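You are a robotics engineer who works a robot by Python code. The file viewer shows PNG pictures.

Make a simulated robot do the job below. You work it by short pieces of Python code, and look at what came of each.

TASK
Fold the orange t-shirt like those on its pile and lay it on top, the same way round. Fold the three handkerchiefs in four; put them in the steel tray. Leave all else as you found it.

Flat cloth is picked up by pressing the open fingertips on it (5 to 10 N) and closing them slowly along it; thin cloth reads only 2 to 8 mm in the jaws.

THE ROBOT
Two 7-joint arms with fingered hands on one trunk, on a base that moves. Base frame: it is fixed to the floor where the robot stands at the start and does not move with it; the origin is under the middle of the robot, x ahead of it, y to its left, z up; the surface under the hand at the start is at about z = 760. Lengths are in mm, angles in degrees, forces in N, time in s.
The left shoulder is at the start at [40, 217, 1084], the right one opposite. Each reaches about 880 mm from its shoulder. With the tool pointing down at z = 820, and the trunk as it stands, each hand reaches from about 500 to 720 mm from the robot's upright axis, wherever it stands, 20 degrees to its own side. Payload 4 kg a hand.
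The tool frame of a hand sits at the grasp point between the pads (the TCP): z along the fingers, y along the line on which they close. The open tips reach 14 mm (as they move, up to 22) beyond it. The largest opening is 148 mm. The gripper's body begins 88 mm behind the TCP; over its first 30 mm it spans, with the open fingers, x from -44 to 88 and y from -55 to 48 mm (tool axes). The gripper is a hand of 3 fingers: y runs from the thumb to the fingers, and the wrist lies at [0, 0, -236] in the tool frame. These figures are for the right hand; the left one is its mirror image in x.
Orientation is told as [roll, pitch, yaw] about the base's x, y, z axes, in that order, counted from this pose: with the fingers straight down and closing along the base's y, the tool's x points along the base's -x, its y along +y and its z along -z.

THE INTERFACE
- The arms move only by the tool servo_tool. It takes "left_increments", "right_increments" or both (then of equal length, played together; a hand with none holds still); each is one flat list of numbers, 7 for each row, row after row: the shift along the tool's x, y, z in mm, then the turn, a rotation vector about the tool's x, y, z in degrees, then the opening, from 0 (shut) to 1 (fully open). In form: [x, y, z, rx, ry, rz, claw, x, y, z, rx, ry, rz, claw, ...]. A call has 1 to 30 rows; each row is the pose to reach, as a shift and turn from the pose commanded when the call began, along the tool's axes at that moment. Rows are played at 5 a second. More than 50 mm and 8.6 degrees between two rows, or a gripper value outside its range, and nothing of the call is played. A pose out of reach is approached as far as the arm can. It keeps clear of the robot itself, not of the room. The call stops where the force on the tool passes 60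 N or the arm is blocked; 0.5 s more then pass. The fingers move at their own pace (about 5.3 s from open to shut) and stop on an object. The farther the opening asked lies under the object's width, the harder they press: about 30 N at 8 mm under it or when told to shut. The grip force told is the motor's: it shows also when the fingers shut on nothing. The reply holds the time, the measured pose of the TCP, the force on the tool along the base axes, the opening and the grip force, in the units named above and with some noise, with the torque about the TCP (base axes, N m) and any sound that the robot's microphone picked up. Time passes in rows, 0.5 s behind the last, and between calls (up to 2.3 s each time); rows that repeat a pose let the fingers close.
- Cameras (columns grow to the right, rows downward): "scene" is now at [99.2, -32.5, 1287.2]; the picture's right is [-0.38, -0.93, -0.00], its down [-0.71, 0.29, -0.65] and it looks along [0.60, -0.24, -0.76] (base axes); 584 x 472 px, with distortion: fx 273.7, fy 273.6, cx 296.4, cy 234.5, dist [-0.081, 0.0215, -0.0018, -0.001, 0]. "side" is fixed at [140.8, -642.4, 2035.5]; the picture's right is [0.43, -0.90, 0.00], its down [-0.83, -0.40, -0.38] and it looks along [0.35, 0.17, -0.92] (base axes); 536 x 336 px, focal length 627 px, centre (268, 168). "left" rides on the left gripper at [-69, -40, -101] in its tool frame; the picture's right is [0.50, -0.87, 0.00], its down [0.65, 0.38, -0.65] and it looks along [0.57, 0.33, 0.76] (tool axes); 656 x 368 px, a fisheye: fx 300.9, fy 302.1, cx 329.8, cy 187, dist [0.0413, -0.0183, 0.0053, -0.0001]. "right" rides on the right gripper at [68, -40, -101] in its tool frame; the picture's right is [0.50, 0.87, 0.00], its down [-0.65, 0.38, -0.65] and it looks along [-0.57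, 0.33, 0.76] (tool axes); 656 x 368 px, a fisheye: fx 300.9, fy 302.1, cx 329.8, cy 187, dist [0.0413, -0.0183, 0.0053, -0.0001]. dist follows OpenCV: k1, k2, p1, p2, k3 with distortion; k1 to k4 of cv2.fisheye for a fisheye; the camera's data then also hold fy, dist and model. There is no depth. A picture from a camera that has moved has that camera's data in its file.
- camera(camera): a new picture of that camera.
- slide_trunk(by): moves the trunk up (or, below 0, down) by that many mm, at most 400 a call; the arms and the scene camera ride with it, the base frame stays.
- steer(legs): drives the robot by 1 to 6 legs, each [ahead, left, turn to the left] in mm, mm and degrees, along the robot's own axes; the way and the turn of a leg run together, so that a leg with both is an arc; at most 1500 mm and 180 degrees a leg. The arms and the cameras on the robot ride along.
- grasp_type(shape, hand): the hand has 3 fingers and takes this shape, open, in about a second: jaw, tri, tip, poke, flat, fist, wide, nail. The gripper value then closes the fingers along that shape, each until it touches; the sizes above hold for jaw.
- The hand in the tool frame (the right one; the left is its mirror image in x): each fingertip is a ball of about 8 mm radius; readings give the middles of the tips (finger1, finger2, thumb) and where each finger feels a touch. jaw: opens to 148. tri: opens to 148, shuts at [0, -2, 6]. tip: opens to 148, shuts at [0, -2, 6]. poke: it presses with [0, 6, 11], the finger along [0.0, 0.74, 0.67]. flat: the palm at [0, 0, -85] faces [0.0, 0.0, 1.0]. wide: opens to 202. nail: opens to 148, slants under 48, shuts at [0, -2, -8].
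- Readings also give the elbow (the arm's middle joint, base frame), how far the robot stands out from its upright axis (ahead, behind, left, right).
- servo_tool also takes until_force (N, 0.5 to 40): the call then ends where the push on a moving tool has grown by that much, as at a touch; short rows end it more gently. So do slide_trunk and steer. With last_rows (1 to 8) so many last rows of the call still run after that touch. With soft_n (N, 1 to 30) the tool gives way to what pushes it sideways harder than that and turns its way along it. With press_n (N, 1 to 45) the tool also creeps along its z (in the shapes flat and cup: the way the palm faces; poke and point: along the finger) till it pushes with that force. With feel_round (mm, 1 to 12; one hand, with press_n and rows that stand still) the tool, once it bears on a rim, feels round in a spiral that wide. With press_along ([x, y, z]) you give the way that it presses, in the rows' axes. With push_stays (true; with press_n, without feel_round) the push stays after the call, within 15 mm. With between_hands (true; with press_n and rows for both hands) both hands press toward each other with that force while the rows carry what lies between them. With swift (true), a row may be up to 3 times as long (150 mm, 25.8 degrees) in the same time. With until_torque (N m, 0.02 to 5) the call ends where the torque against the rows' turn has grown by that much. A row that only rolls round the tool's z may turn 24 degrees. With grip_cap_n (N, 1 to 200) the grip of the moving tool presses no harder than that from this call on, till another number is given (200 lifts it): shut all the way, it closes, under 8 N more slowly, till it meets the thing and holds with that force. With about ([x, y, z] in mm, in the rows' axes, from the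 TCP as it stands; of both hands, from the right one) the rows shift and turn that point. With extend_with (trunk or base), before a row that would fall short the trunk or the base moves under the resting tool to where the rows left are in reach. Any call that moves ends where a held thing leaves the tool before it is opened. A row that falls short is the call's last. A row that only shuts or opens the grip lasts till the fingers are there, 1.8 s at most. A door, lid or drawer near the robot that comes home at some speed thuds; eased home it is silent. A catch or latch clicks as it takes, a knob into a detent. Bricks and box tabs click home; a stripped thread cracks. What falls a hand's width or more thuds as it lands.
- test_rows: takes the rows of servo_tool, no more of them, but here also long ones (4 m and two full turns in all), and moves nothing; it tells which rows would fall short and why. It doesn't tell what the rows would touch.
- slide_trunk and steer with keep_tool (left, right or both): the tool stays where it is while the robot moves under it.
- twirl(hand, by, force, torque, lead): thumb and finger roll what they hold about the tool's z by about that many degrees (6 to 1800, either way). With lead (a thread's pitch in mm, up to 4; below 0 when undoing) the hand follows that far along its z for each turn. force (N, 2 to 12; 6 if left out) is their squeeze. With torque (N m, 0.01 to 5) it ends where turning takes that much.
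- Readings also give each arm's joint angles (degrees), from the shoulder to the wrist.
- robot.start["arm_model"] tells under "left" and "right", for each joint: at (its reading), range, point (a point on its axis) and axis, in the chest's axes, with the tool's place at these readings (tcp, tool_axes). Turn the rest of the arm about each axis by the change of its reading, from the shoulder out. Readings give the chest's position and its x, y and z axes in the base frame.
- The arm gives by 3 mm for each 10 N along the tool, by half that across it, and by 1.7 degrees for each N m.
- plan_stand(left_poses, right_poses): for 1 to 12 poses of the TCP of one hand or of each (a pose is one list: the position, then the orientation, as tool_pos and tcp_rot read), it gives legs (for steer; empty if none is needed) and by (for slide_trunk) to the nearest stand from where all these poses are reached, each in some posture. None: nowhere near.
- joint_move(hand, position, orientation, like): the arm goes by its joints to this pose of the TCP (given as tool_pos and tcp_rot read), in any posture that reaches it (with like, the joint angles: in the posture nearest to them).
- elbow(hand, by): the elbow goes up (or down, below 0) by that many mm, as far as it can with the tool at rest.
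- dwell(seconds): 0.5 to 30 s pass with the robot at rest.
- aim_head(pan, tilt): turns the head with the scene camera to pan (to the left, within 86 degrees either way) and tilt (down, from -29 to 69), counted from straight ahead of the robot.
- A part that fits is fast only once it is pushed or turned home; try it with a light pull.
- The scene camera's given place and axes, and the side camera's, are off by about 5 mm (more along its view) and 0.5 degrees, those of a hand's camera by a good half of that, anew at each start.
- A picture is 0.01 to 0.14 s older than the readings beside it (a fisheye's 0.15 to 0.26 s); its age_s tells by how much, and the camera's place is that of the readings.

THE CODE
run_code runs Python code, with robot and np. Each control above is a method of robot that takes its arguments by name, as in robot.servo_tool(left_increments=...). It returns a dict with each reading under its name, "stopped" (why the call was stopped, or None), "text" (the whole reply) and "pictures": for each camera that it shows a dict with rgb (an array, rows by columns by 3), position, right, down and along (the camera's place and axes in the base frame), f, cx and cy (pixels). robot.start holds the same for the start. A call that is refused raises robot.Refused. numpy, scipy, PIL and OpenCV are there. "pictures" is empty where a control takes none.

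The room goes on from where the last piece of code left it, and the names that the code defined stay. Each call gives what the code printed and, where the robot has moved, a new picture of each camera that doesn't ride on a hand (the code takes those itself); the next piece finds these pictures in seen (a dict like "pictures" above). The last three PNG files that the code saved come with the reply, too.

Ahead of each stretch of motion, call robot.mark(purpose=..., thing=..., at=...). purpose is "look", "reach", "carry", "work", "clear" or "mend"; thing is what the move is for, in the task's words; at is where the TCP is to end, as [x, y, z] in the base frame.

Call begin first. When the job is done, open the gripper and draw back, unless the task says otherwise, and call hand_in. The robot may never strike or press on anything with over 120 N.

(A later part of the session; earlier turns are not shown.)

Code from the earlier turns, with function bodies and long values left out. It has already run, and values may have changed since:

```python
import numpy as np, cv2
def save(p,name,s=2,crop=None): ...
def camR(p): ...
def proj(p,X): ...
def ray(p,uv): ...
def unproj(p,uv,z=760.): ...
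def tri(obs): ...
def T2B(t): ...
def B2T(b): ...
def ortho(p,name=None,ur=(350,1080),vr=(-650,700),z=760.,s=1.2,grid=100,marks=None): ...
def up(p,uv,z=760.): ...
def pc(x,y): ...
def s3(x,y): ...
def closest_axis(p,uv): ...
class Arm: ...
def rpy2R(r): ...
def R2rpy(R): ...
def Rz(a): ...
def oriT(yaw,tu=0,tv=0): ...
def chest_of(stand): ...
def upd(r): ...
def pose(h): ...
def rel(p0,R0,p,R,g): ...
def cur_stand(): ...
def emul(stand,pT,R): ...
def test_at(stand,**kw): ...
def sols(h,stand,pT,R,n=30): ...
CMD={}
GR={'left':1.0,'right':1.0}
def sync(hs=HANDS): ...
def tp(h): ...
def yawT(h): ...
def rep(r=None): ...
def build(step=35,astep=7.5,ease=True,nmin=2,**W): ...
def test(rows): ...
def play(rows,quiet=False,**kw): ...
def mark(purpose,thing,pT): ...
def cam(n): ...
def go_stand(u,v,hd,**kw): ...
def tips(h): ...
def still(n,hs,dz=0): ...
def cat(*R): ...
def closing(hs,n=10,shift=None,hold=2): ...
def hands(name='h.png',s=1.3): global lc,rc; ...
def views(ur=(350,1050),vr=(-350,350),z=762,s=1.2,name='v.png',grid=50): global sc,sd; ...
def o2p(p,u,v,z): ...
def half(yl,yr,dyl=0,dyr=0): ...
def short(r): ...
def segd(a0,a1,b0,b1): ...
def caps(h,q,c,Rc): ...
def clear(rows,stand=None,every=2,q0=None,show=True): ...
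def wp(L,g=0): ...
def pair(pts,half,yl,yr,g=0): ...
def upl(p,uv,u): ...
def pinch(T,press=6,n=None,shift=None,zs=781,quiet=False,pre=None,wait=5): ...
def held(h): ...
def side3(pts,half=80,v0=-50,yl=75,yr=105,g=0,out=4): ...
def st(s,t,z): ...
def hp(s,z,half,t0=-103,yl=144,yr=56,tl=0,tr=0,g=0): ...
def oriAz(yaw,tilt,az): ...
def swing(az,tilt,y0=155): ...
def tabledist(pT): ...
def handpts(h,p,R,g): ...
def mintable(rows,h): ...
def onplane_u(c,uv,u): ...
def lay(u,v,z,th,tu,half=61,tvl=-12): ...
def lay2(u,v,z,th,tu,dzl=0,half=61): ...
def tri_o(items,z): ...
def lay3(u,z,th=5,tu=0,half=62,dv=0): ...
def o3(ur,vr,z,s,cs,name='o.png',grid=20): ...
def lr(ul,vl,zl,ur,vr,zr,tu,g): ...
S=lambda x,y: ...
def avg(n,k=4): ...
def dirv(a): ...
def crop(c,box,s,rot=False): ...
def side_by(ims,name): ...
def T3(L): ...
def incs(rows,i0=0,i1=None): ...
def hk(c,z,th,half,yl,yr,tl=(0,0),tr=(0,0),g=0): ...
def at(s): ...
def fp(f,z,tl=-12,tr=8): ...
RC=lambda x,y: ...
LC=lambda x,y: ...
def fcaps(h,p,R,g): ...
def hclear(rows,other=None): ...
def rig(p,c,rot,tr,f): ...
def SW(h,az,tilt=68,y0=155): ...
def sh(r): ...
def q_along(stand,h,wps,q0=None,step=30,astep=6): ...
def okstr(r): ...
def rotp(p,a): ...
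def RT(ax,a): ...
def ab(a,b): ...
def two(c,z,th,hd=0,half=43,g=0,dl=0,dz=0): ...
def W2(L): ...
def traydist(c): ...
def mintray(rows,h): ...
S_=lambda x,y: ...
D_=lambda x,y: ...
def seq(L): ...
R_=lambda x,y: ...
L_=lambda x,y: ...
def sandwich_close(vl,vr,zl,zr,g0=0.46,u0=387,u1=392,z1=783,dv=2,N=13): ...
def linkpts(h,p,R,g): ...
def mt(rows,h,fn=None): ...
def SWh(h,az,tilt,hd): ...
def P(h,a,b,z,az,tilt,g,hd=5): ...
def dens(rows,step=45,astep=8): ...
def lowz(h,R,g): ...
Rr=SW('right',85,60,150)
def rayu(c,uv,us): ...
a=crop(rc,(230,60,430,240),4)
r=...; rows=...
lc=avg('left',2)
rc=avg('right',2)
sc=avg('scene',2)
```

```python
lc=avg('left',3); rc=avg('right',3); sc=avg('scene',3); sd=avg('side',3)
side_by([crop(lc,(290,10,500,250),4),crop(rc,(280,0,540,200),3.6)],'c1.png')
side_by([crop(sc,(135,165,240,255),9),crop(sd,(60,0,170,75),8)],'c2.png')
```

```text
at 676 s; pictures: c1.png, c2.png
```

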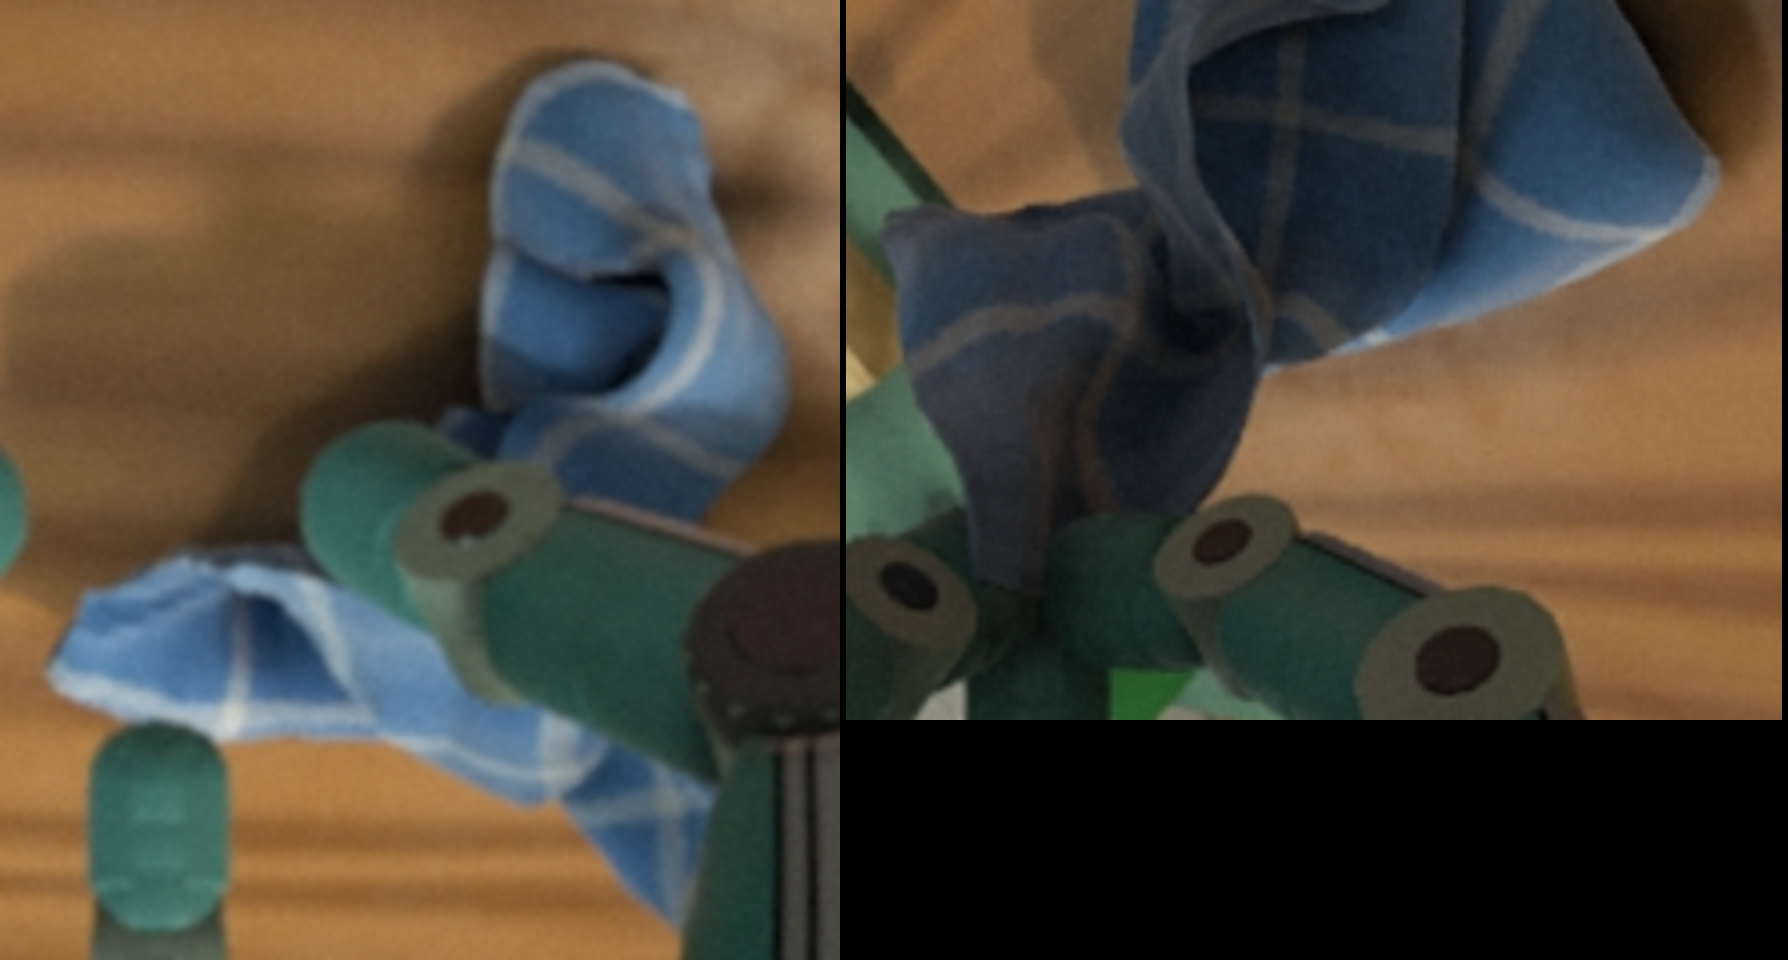

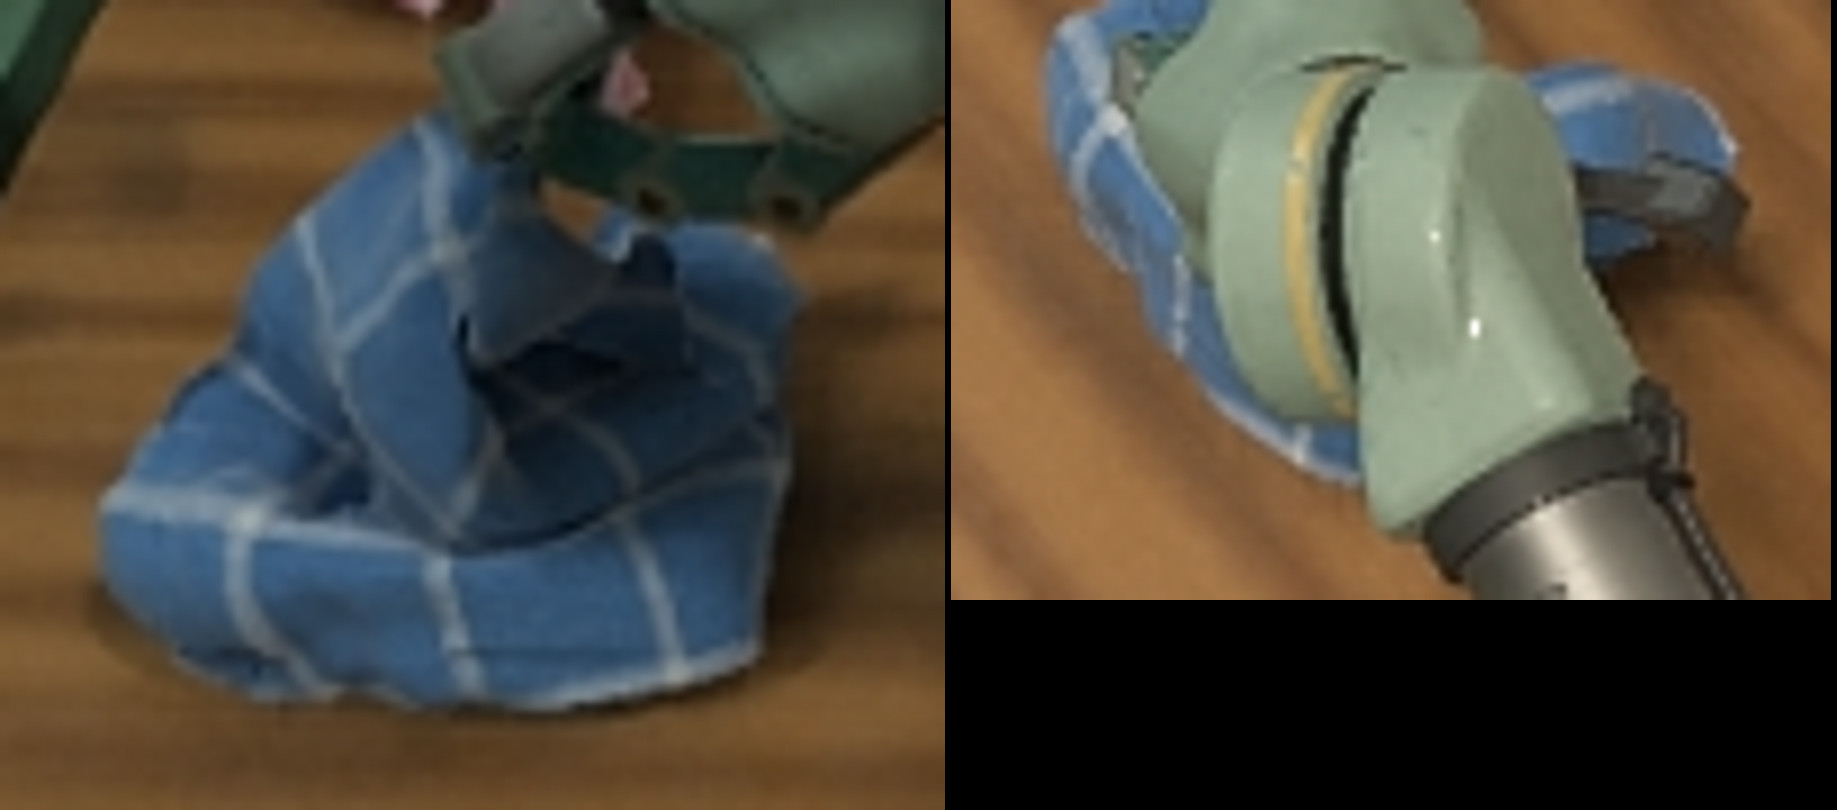

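```python
W=dict(right=[([645,270,1030],SW('right',75,42,150),0),([630,200,1130],SW('right',75,36,150),0),([620,160,1175],SW('right',75,32,150),0)],
       left=[([740,470,945],oriAz(45,12,-90),0.25),([680,430,950],SW('left',85,42,150),0.25),([620,370,945],SW('left',85,62,150),0.25)])
rows=build(step=30,**W); test(rows); clear(rows); hclear(rows)
```

```text
test 14 rows: every row is in reach
clearance (86, 0, 'palm', 'palm') ik err 0.2 {'left': [70, 67, -66, 98, -64, 75, -28], 'right': [111, 21, -65, 86, -104, 109, 25]}
hand clearance (108, 0, 3, 0)
at 676 s; pictures: scene, side
```

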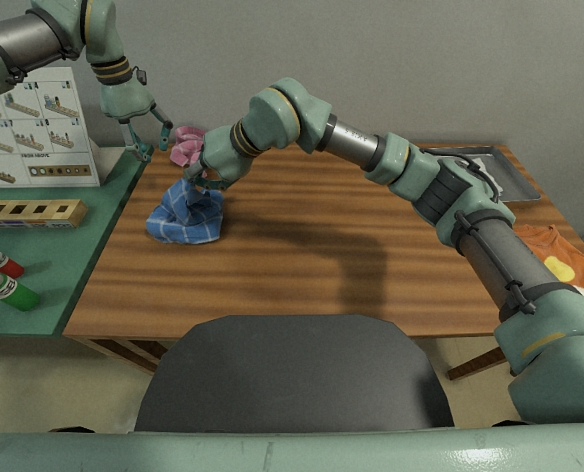

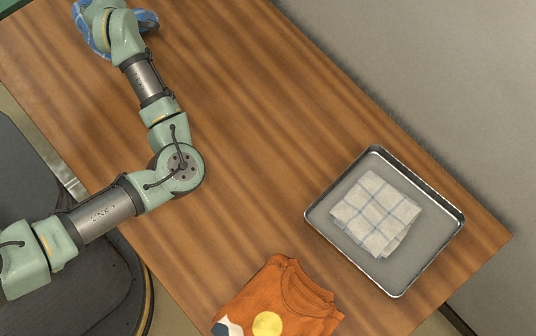

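```python
mark('work','blue handkerchief',[620,160,1175])
r=play(rows,quiet=True); rep(r)
sc=avg('scene',3); sd=avg('side',3); hands('h.png',1.4)
side_by([crop(sc,(210,0,370,270),3.5),crop(sd,(20,0,240,200),4.72)],'c2.png')
```

```text
| left joints allow a turn about the tool's z of: [140.0, -210.0]
  | right joints allow a turn about the tool's z of: [170.0, -190.0]
L T [619.3 371.8 945.1] yaw 80.1 zT [ 0.08 -0.88 -0.47] F [ 0.4 -0.  -1.6] w 36.2 gf 0.1 q [71, 68, -68, 98, -62, 75, -28]
R T [ 620.4  160.2 1175.2] yaw 101.0 zT [ 0.14  0.51 -0.85] F [-1.1 -2.  -3.7] w 9.2 gf 30.1 q [112, 20, -66, 86, -104, 109, 26]
t 679.5 stand [ 142.3  140.7   -0.3 1077.8]
at 682 s; pictures: scene, side, h.png, c2.png
```

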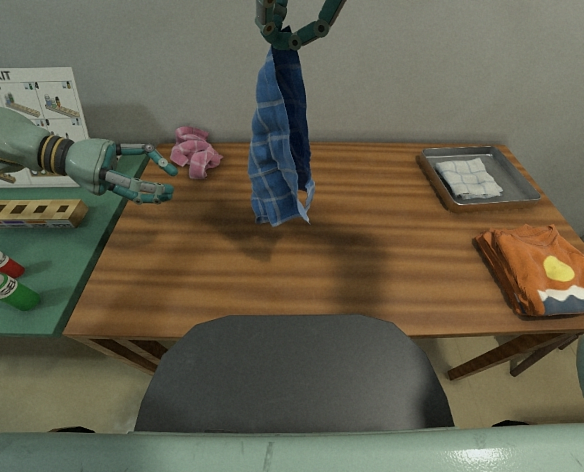

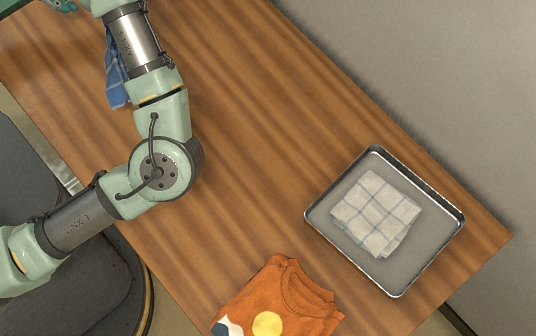

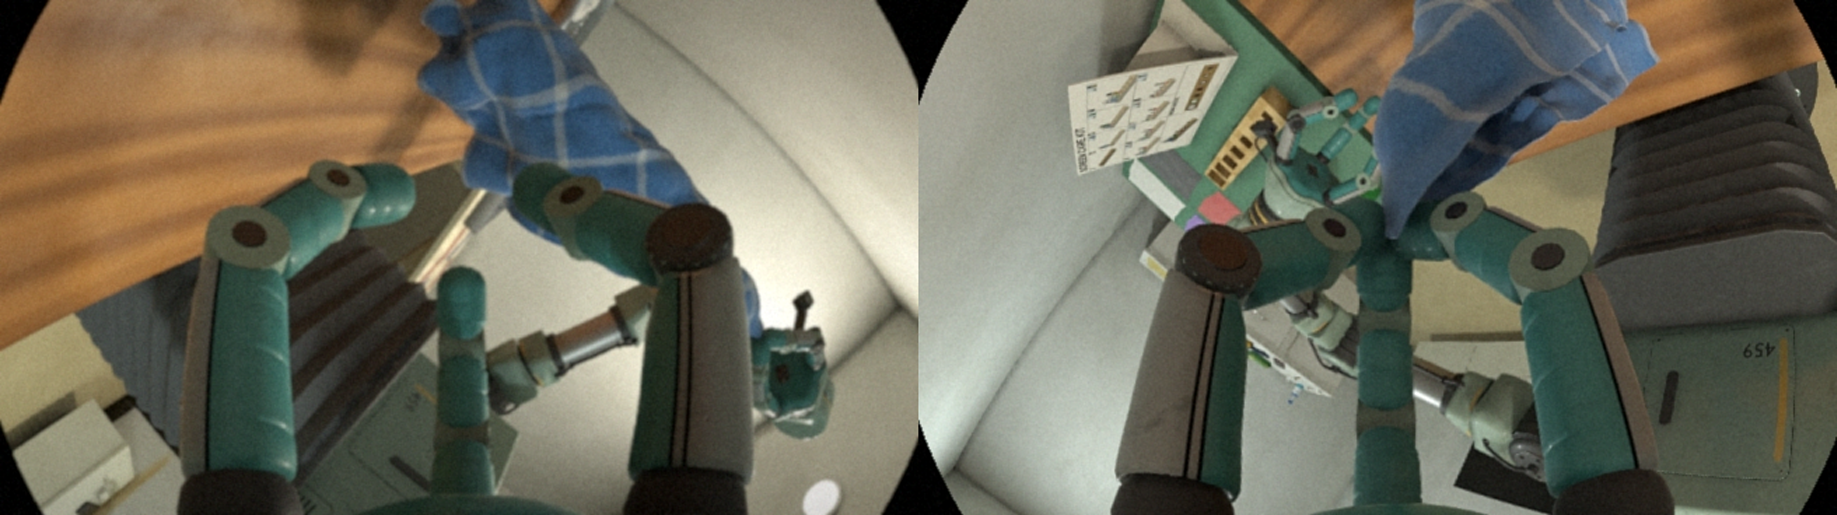

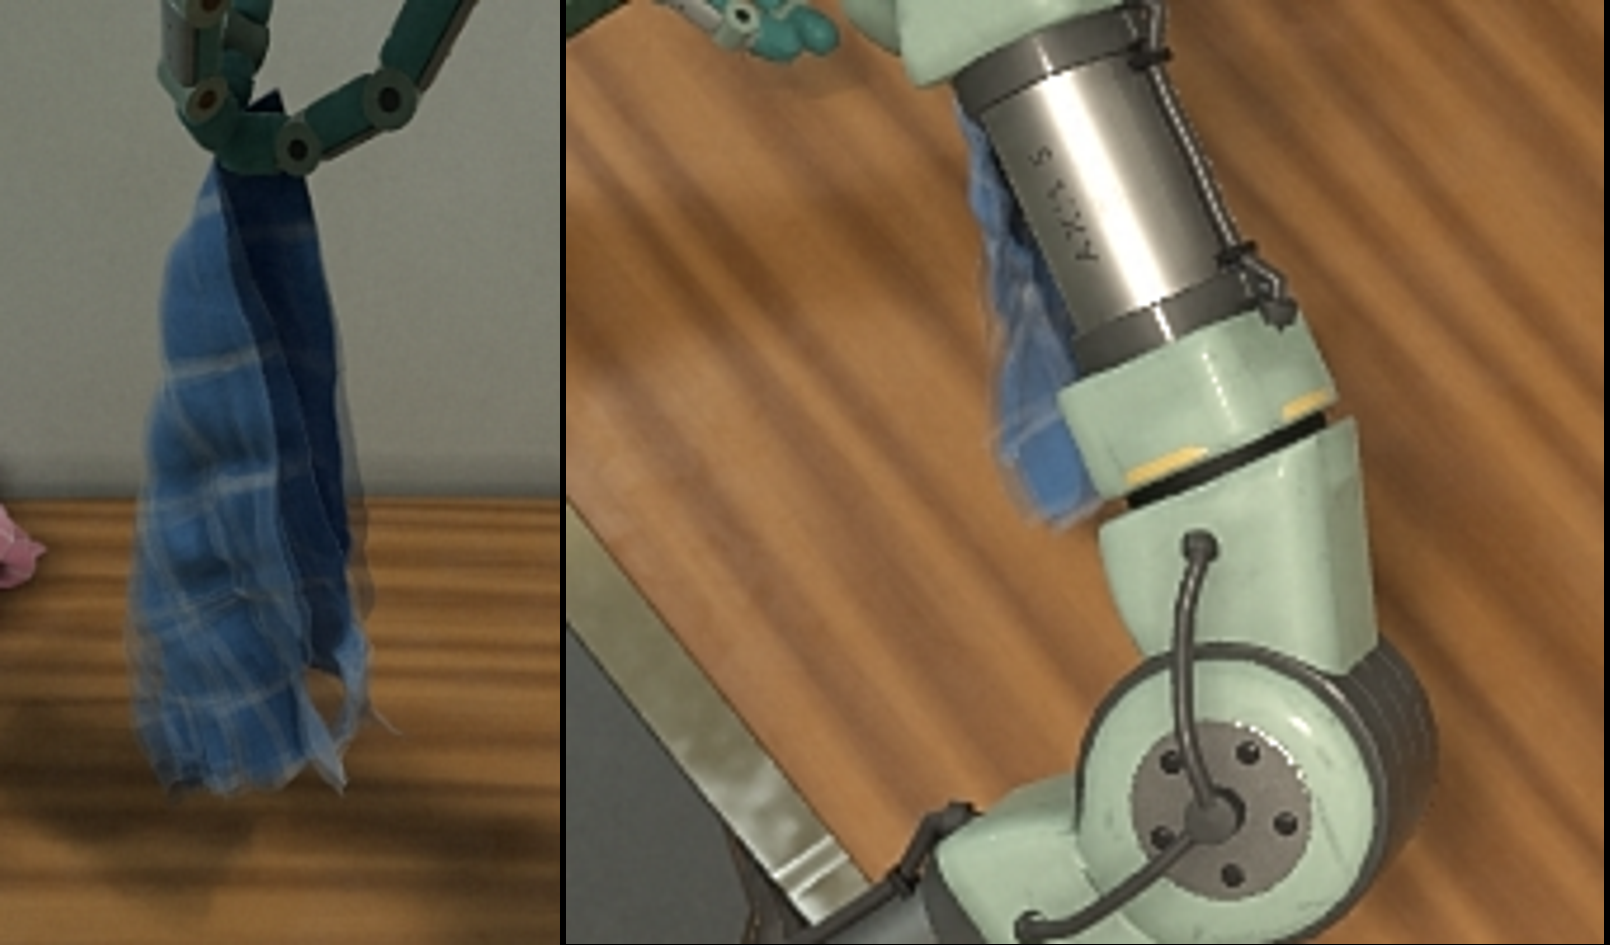

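```python
sc=avg('scene',3); sd=avg('side',3); lc=avg('left',3); rc=avg('right',3)
side_by([crop(sc,(230,20,340,240),4.5),crop(sc,(240,150,330,240),10)],'c1.png')
side_by([crop(rc,(300,0,560,200),3.5),crop(lc,(280,0,540,200),3.5)],'c2.png')
print(B2T(np.array(sc['position'])),B2T(np.array(rc['position'])),B2T(np.array(lc['position'])),B2T(np.array(sd['position'])))
```

```text
[ 241.89853033  142.45869936 1278.7       ] [ 664.59352606   58.67695561 1240.2       ] [678.10815763 485.59367434 958.4       ] [ 386.20809084 -532.30227369 2035.5       ]
at 682 s; pictures: c1.png, c2.png
```

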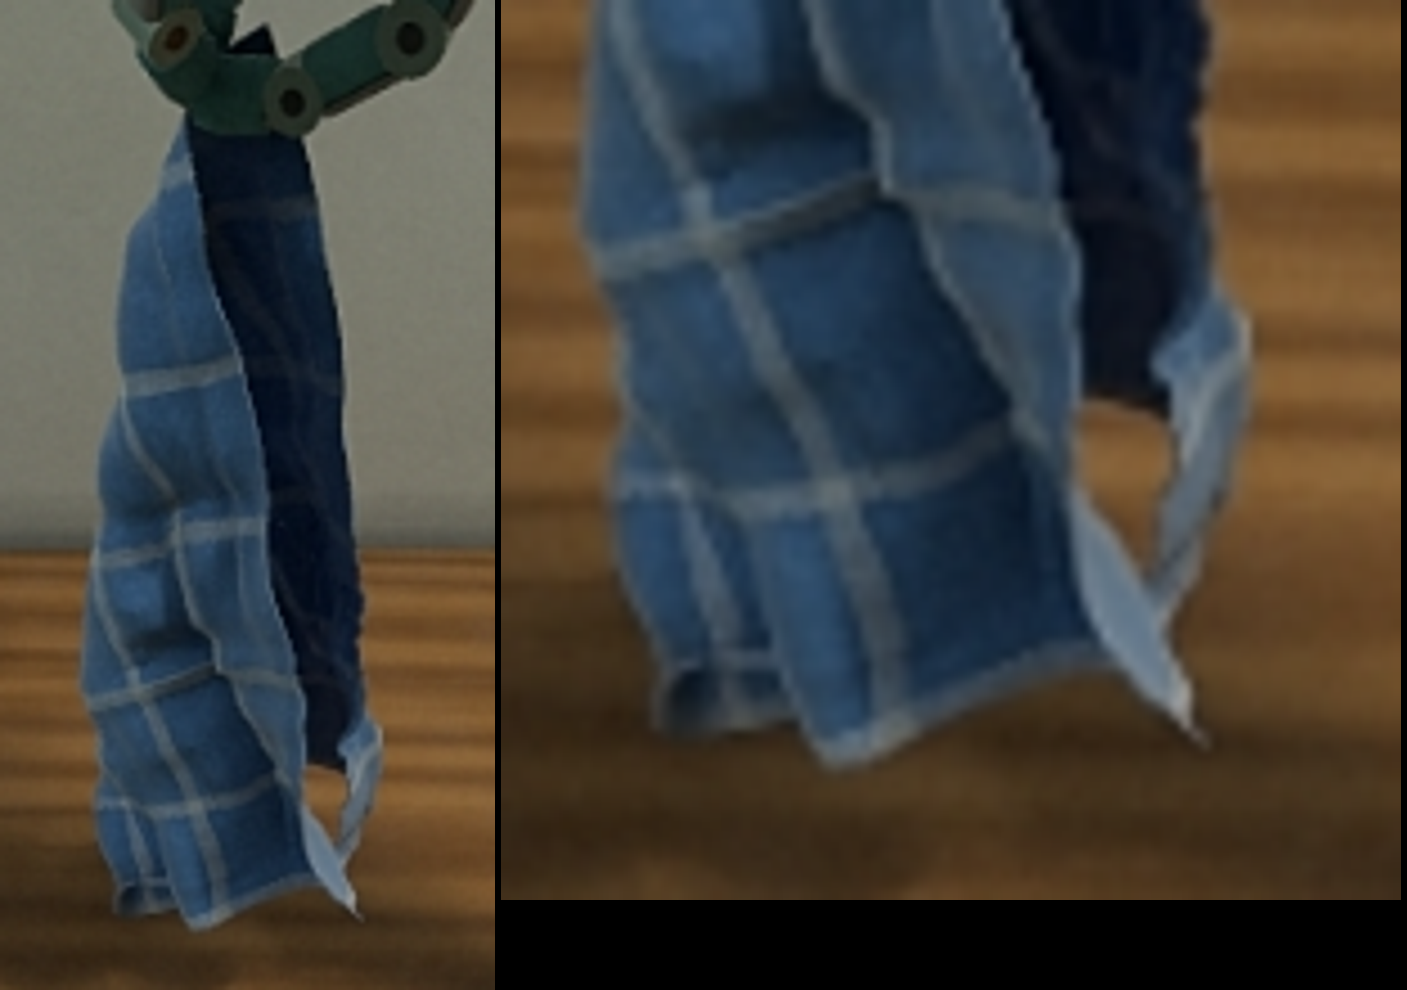

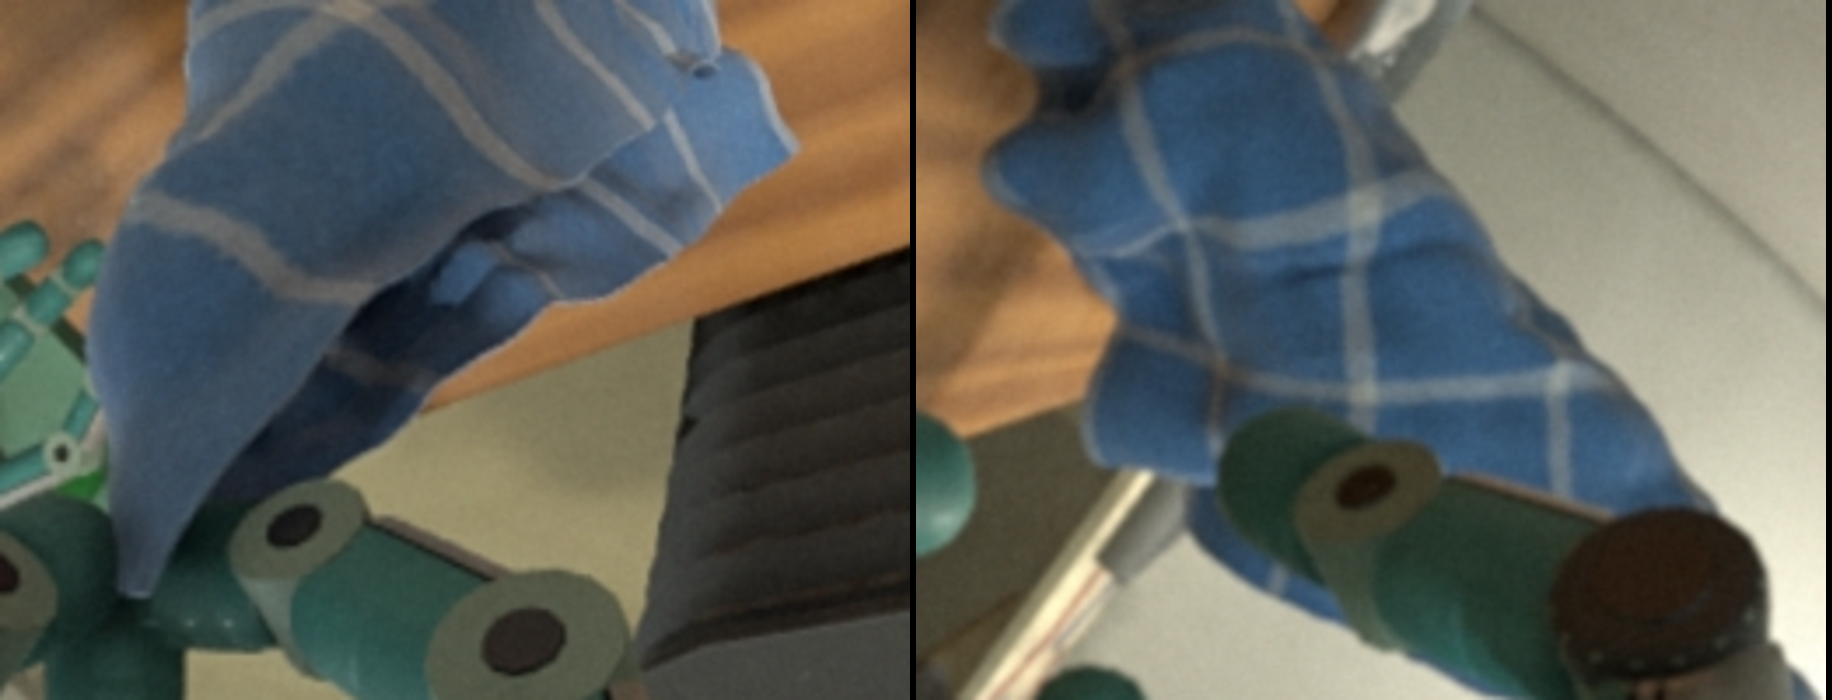

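```python
S_=lambda x,y:(sc,(240+(x-502)/10,150+y/10)); R_=lambda x,y:(rc,(300+x/3.5,y/3.5))
print('C',T3([S_(1207,747),R_(800,148)]),T3([S_(1207,747),R_(752,58)]),T3([S_(1192,712),R_(800,148)]))
print('edge line 5',T3([S_(1070,480),R_(722,208)]))
print('edge line 4',T3([S_(1065,222),R_(678,255)]))
print('edge line 3',T3([(sc,(230+265/4.5,20+525/4.5)),R_(560,298)]))
print('edge line 2',T3([(sc,(230+240/4.5,20+370/4.5)),R_(432,388)]))
print('lower kink',T3([S_(1110,655),R_(752,58)]))
```

```text
C (array([533., 115., 928.]), [1.2, 1.2]) (array([555., 117., 902.]), [1.8, 1.8]) (array([536., 116., 933.]), [3.1, 3.1])
edge line 5 (array([547., 136., 976.]), [3.7, 3.7])
edge line 4 (array([ 558.,  138., 1017.]), [2.4, 2.4])
edge line 3 (array([ 581.,  148., 1062.]), [2.3, 2.3])
edge line 2 (array([ 594.,  156., 1105.]), [1.6, 1.6])
lower kink (array([561., 124., 917.]), [8.3, 8.3])
at 682 s; pictures: none, as the robot has not moved
```

```python
sync(['right']); GR['right']=0
Rr0=CMD['right'][1]
Rr1=RT([0,0,1],-85)@Rr0
Cp=np.array([690-52,110+83,948.])
for y0 in (240,120,0):
  for tilt in (70,82):
    Rl=SW('left',60,tilt,y0)
    W=dict(right=[([660,135,1190],RT([0,0,1],-45)@Rr0,0),([690,110,1195],Rr1,0)],left=[(list(Cp+[-35,75,15]),Rl,0.25),(list(Cp+[10,-17,0]),Rl,0.25)])
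    rows=build(**W); print(y0,tilt,end=' '); test(rows); clear(rows)
```

```text
240 70 test 21 rows: every row is in reach
clearance (182, 20, 'palm', 'palm') ik err 0.3 {'left': [74, 51, -80, 125, -135, 32, 171], 'right': [127, 11, -85, 78, -133, 126, 91]}
240 82 test 21 rows: every row is in reach
clearance (191, 20, 'palm', 'palm') ik err 0.2 {'left': [83, 52, -101, 124, -21, -16, 78], 'right': [127, 11, -85, 78, -133, 126, 91]}
120 70 test 14 rows: every row is in reach
clearance (182, 12, 'palm', 'palm') ik err 0.2 {'left': [70, 50, -74, 125, -133, 35, 46], 'right': [127, 11, -86, 78, -132, 126, 91]}
120 82 test 14 rows: every row is in reach
clearance (191, 13, 'palm', 'palm') ik err 0.3 {'left': [52, 49, -60, 124, -135, 25, 42], 'right': [127, 11, -86, 78, -132, 126, 91]}
0 70 test 27 rows: every row is in reach
clearance (156, 26, 'cam', 'palm') ik err 0.1 {'left': [65, 49, -68, 125, -132, 39, -79], 'right': [127, 11, -85, 78, -133, 126, 91]}
0 82 test 27 rows: every row is in reach
clearance (183, 26, 'cam', 'palm') ik err 0.3 {'left': [51, 48, -59, 124, -134, 26, -81], 'right': [127, 11, -85, 78, -133, 126, 91]}
at 682 s; pictures: scene, side
```

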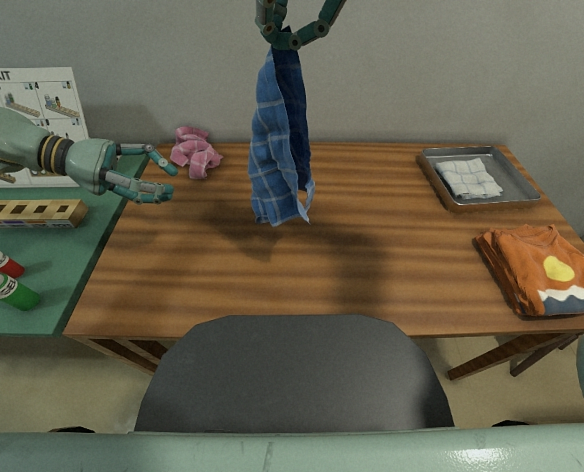

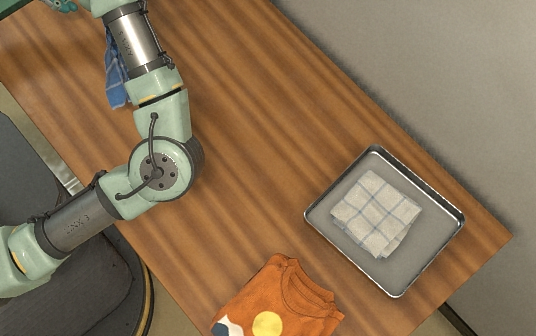

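```python
Rl=SW('left',60,72,120)
W=dict(right=[([660,135,1190],RT([0,0,1],-45)@Rr0,0),([690,110,1195],Rr1,0)],left=[(list(Cp+[-30,130,10]),SW('left',70,68,130),0.28),(list(Cp+[-42,78,15]),Rl,0.3)])
rows=build(astep=5.5,**W); test(rows)
mark('reach','blue handkerchief',list(Cp))
r=play(rows,quiet=True); rep(r)
_=avg('scene',3)
sc=avg('scene',3); sd=avg('side',3); lc=avg('left',3); rc=avg('right',3)
side_by([crop(sc,(200,10,380,240),4),crop(sd,(40,0,220,160),5.75)],'c1.png')
save(np.hstack([lc['rgb'],rc['rgb']]),'h.png',1.4)
```

```text
test 18 rows: every row is in reach
STOPPED: stopped in row 18 (right hand): the held thing left the tool; the commanded pose is now the measured one
  | left joints allow a turn about the tool's z of: [270.0, -150.0]
  | right joints allow a turn about the tool's z of: [100.0, -270.0]
  | stopped in row 18 (right hand): the held thing left the tool; the commanded pose is now the measured one
L T [595.8 274.3 962.9] yaw 92.2 zT [ 0.47 -0.82 -0.31] F [ 0.8 -0.6 -0.7] w 43.3 gf 0.0 q [67, 72, -72, 133, -105, 23, 26]
R T [ 689.2  110.3 1195.5] yaw 16.8 zT [ 0.53 -0.08 -0.85] F [ 0.2 -3.  -1.8] w 0.0 gf 8.9 q [126, 11, -84, 79, -133, 126, 91]
t 686.0 stand [ 142.3  140.7   -0.3 1078.8]
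at 686 s; pictures: scene, side, c1.png, h.png
```

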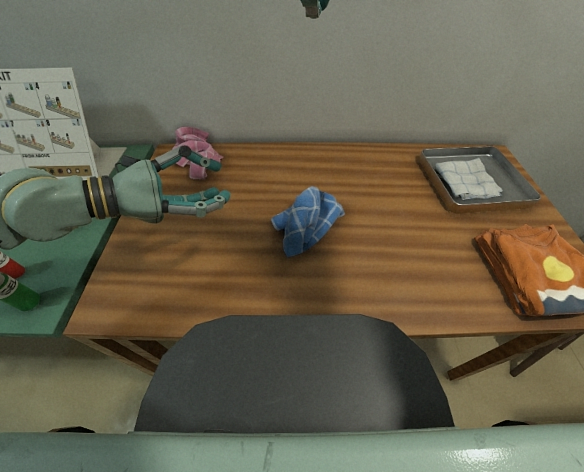

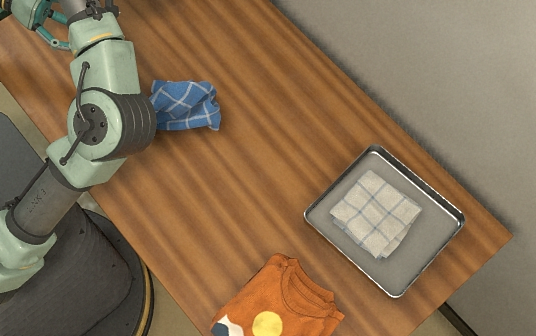

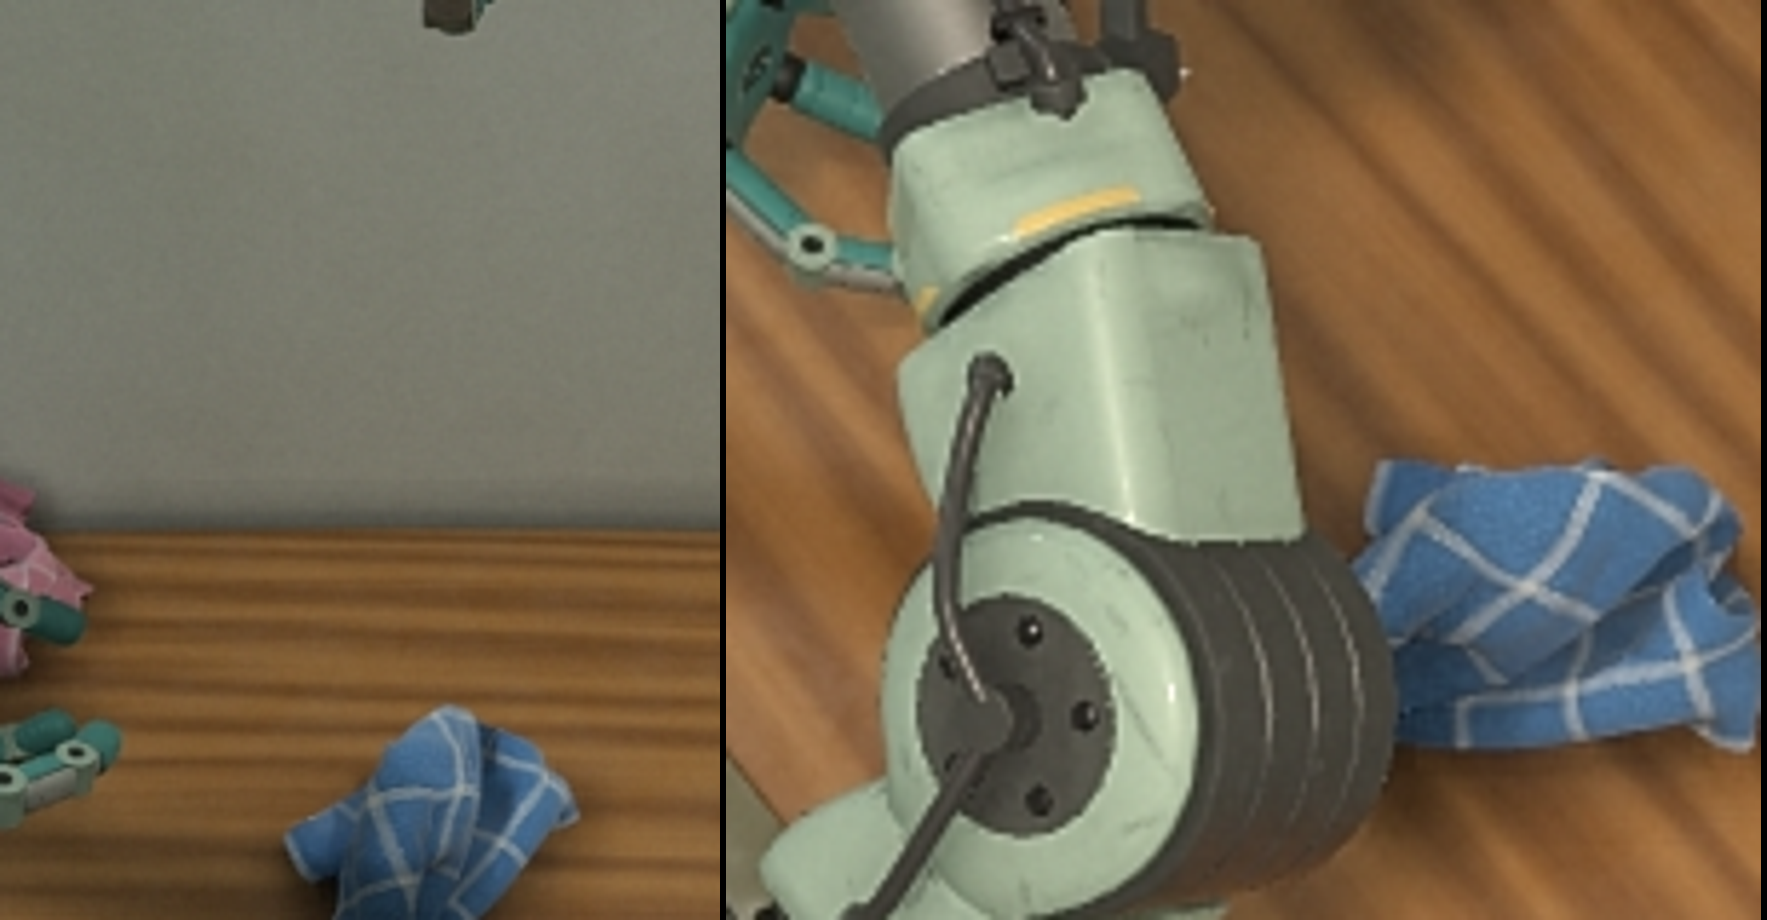

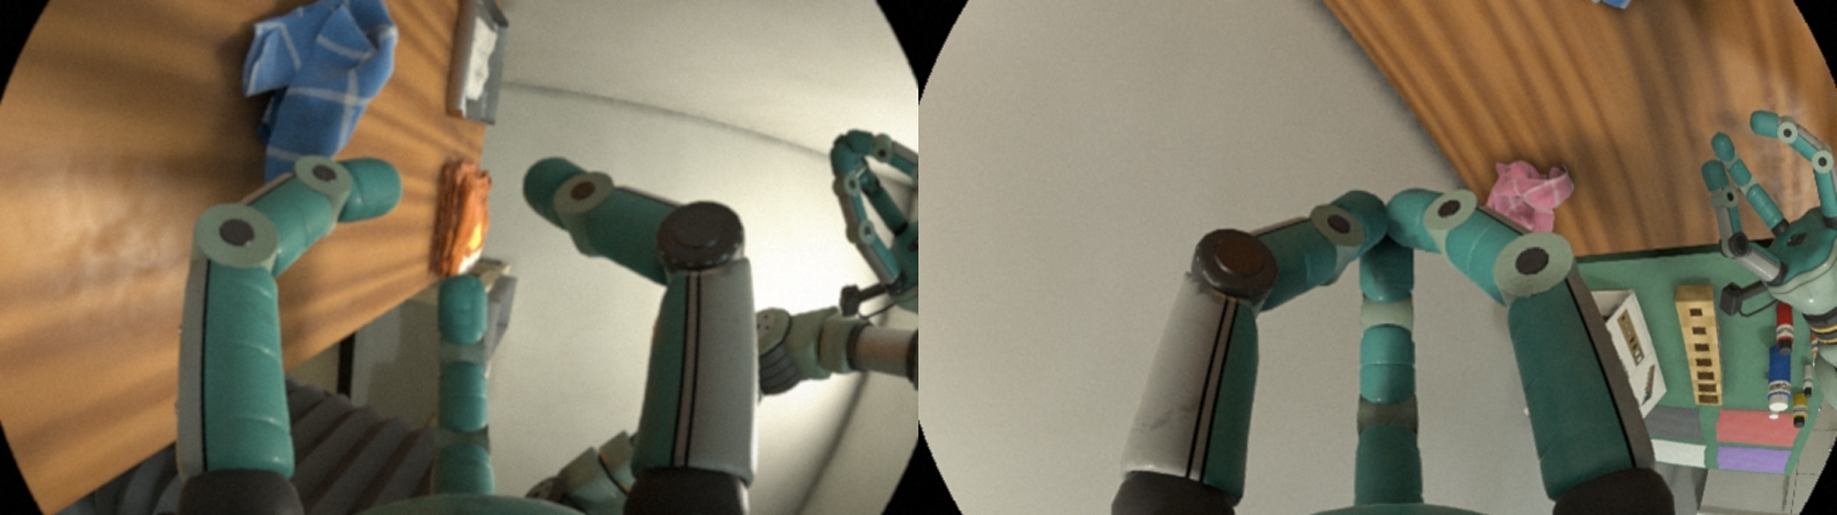

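```python
sync(); GR['right']=0
sc=avg('scene',4); sd=avg('side',4); lc=avg('left',4)
side_by([crop(sc,(260,175,355,265),10),crop(sd,(135,65,235,150),9)],'c1.png')
save(crop(lc,(160,0,310,150),6),'c2.png',1)
o3((550,800),(0,240),775,2.6,[sd,sc,lc],'o.png',20)
```

```text
at 686 s; pictures: c1.png, c2.png, o.png
```

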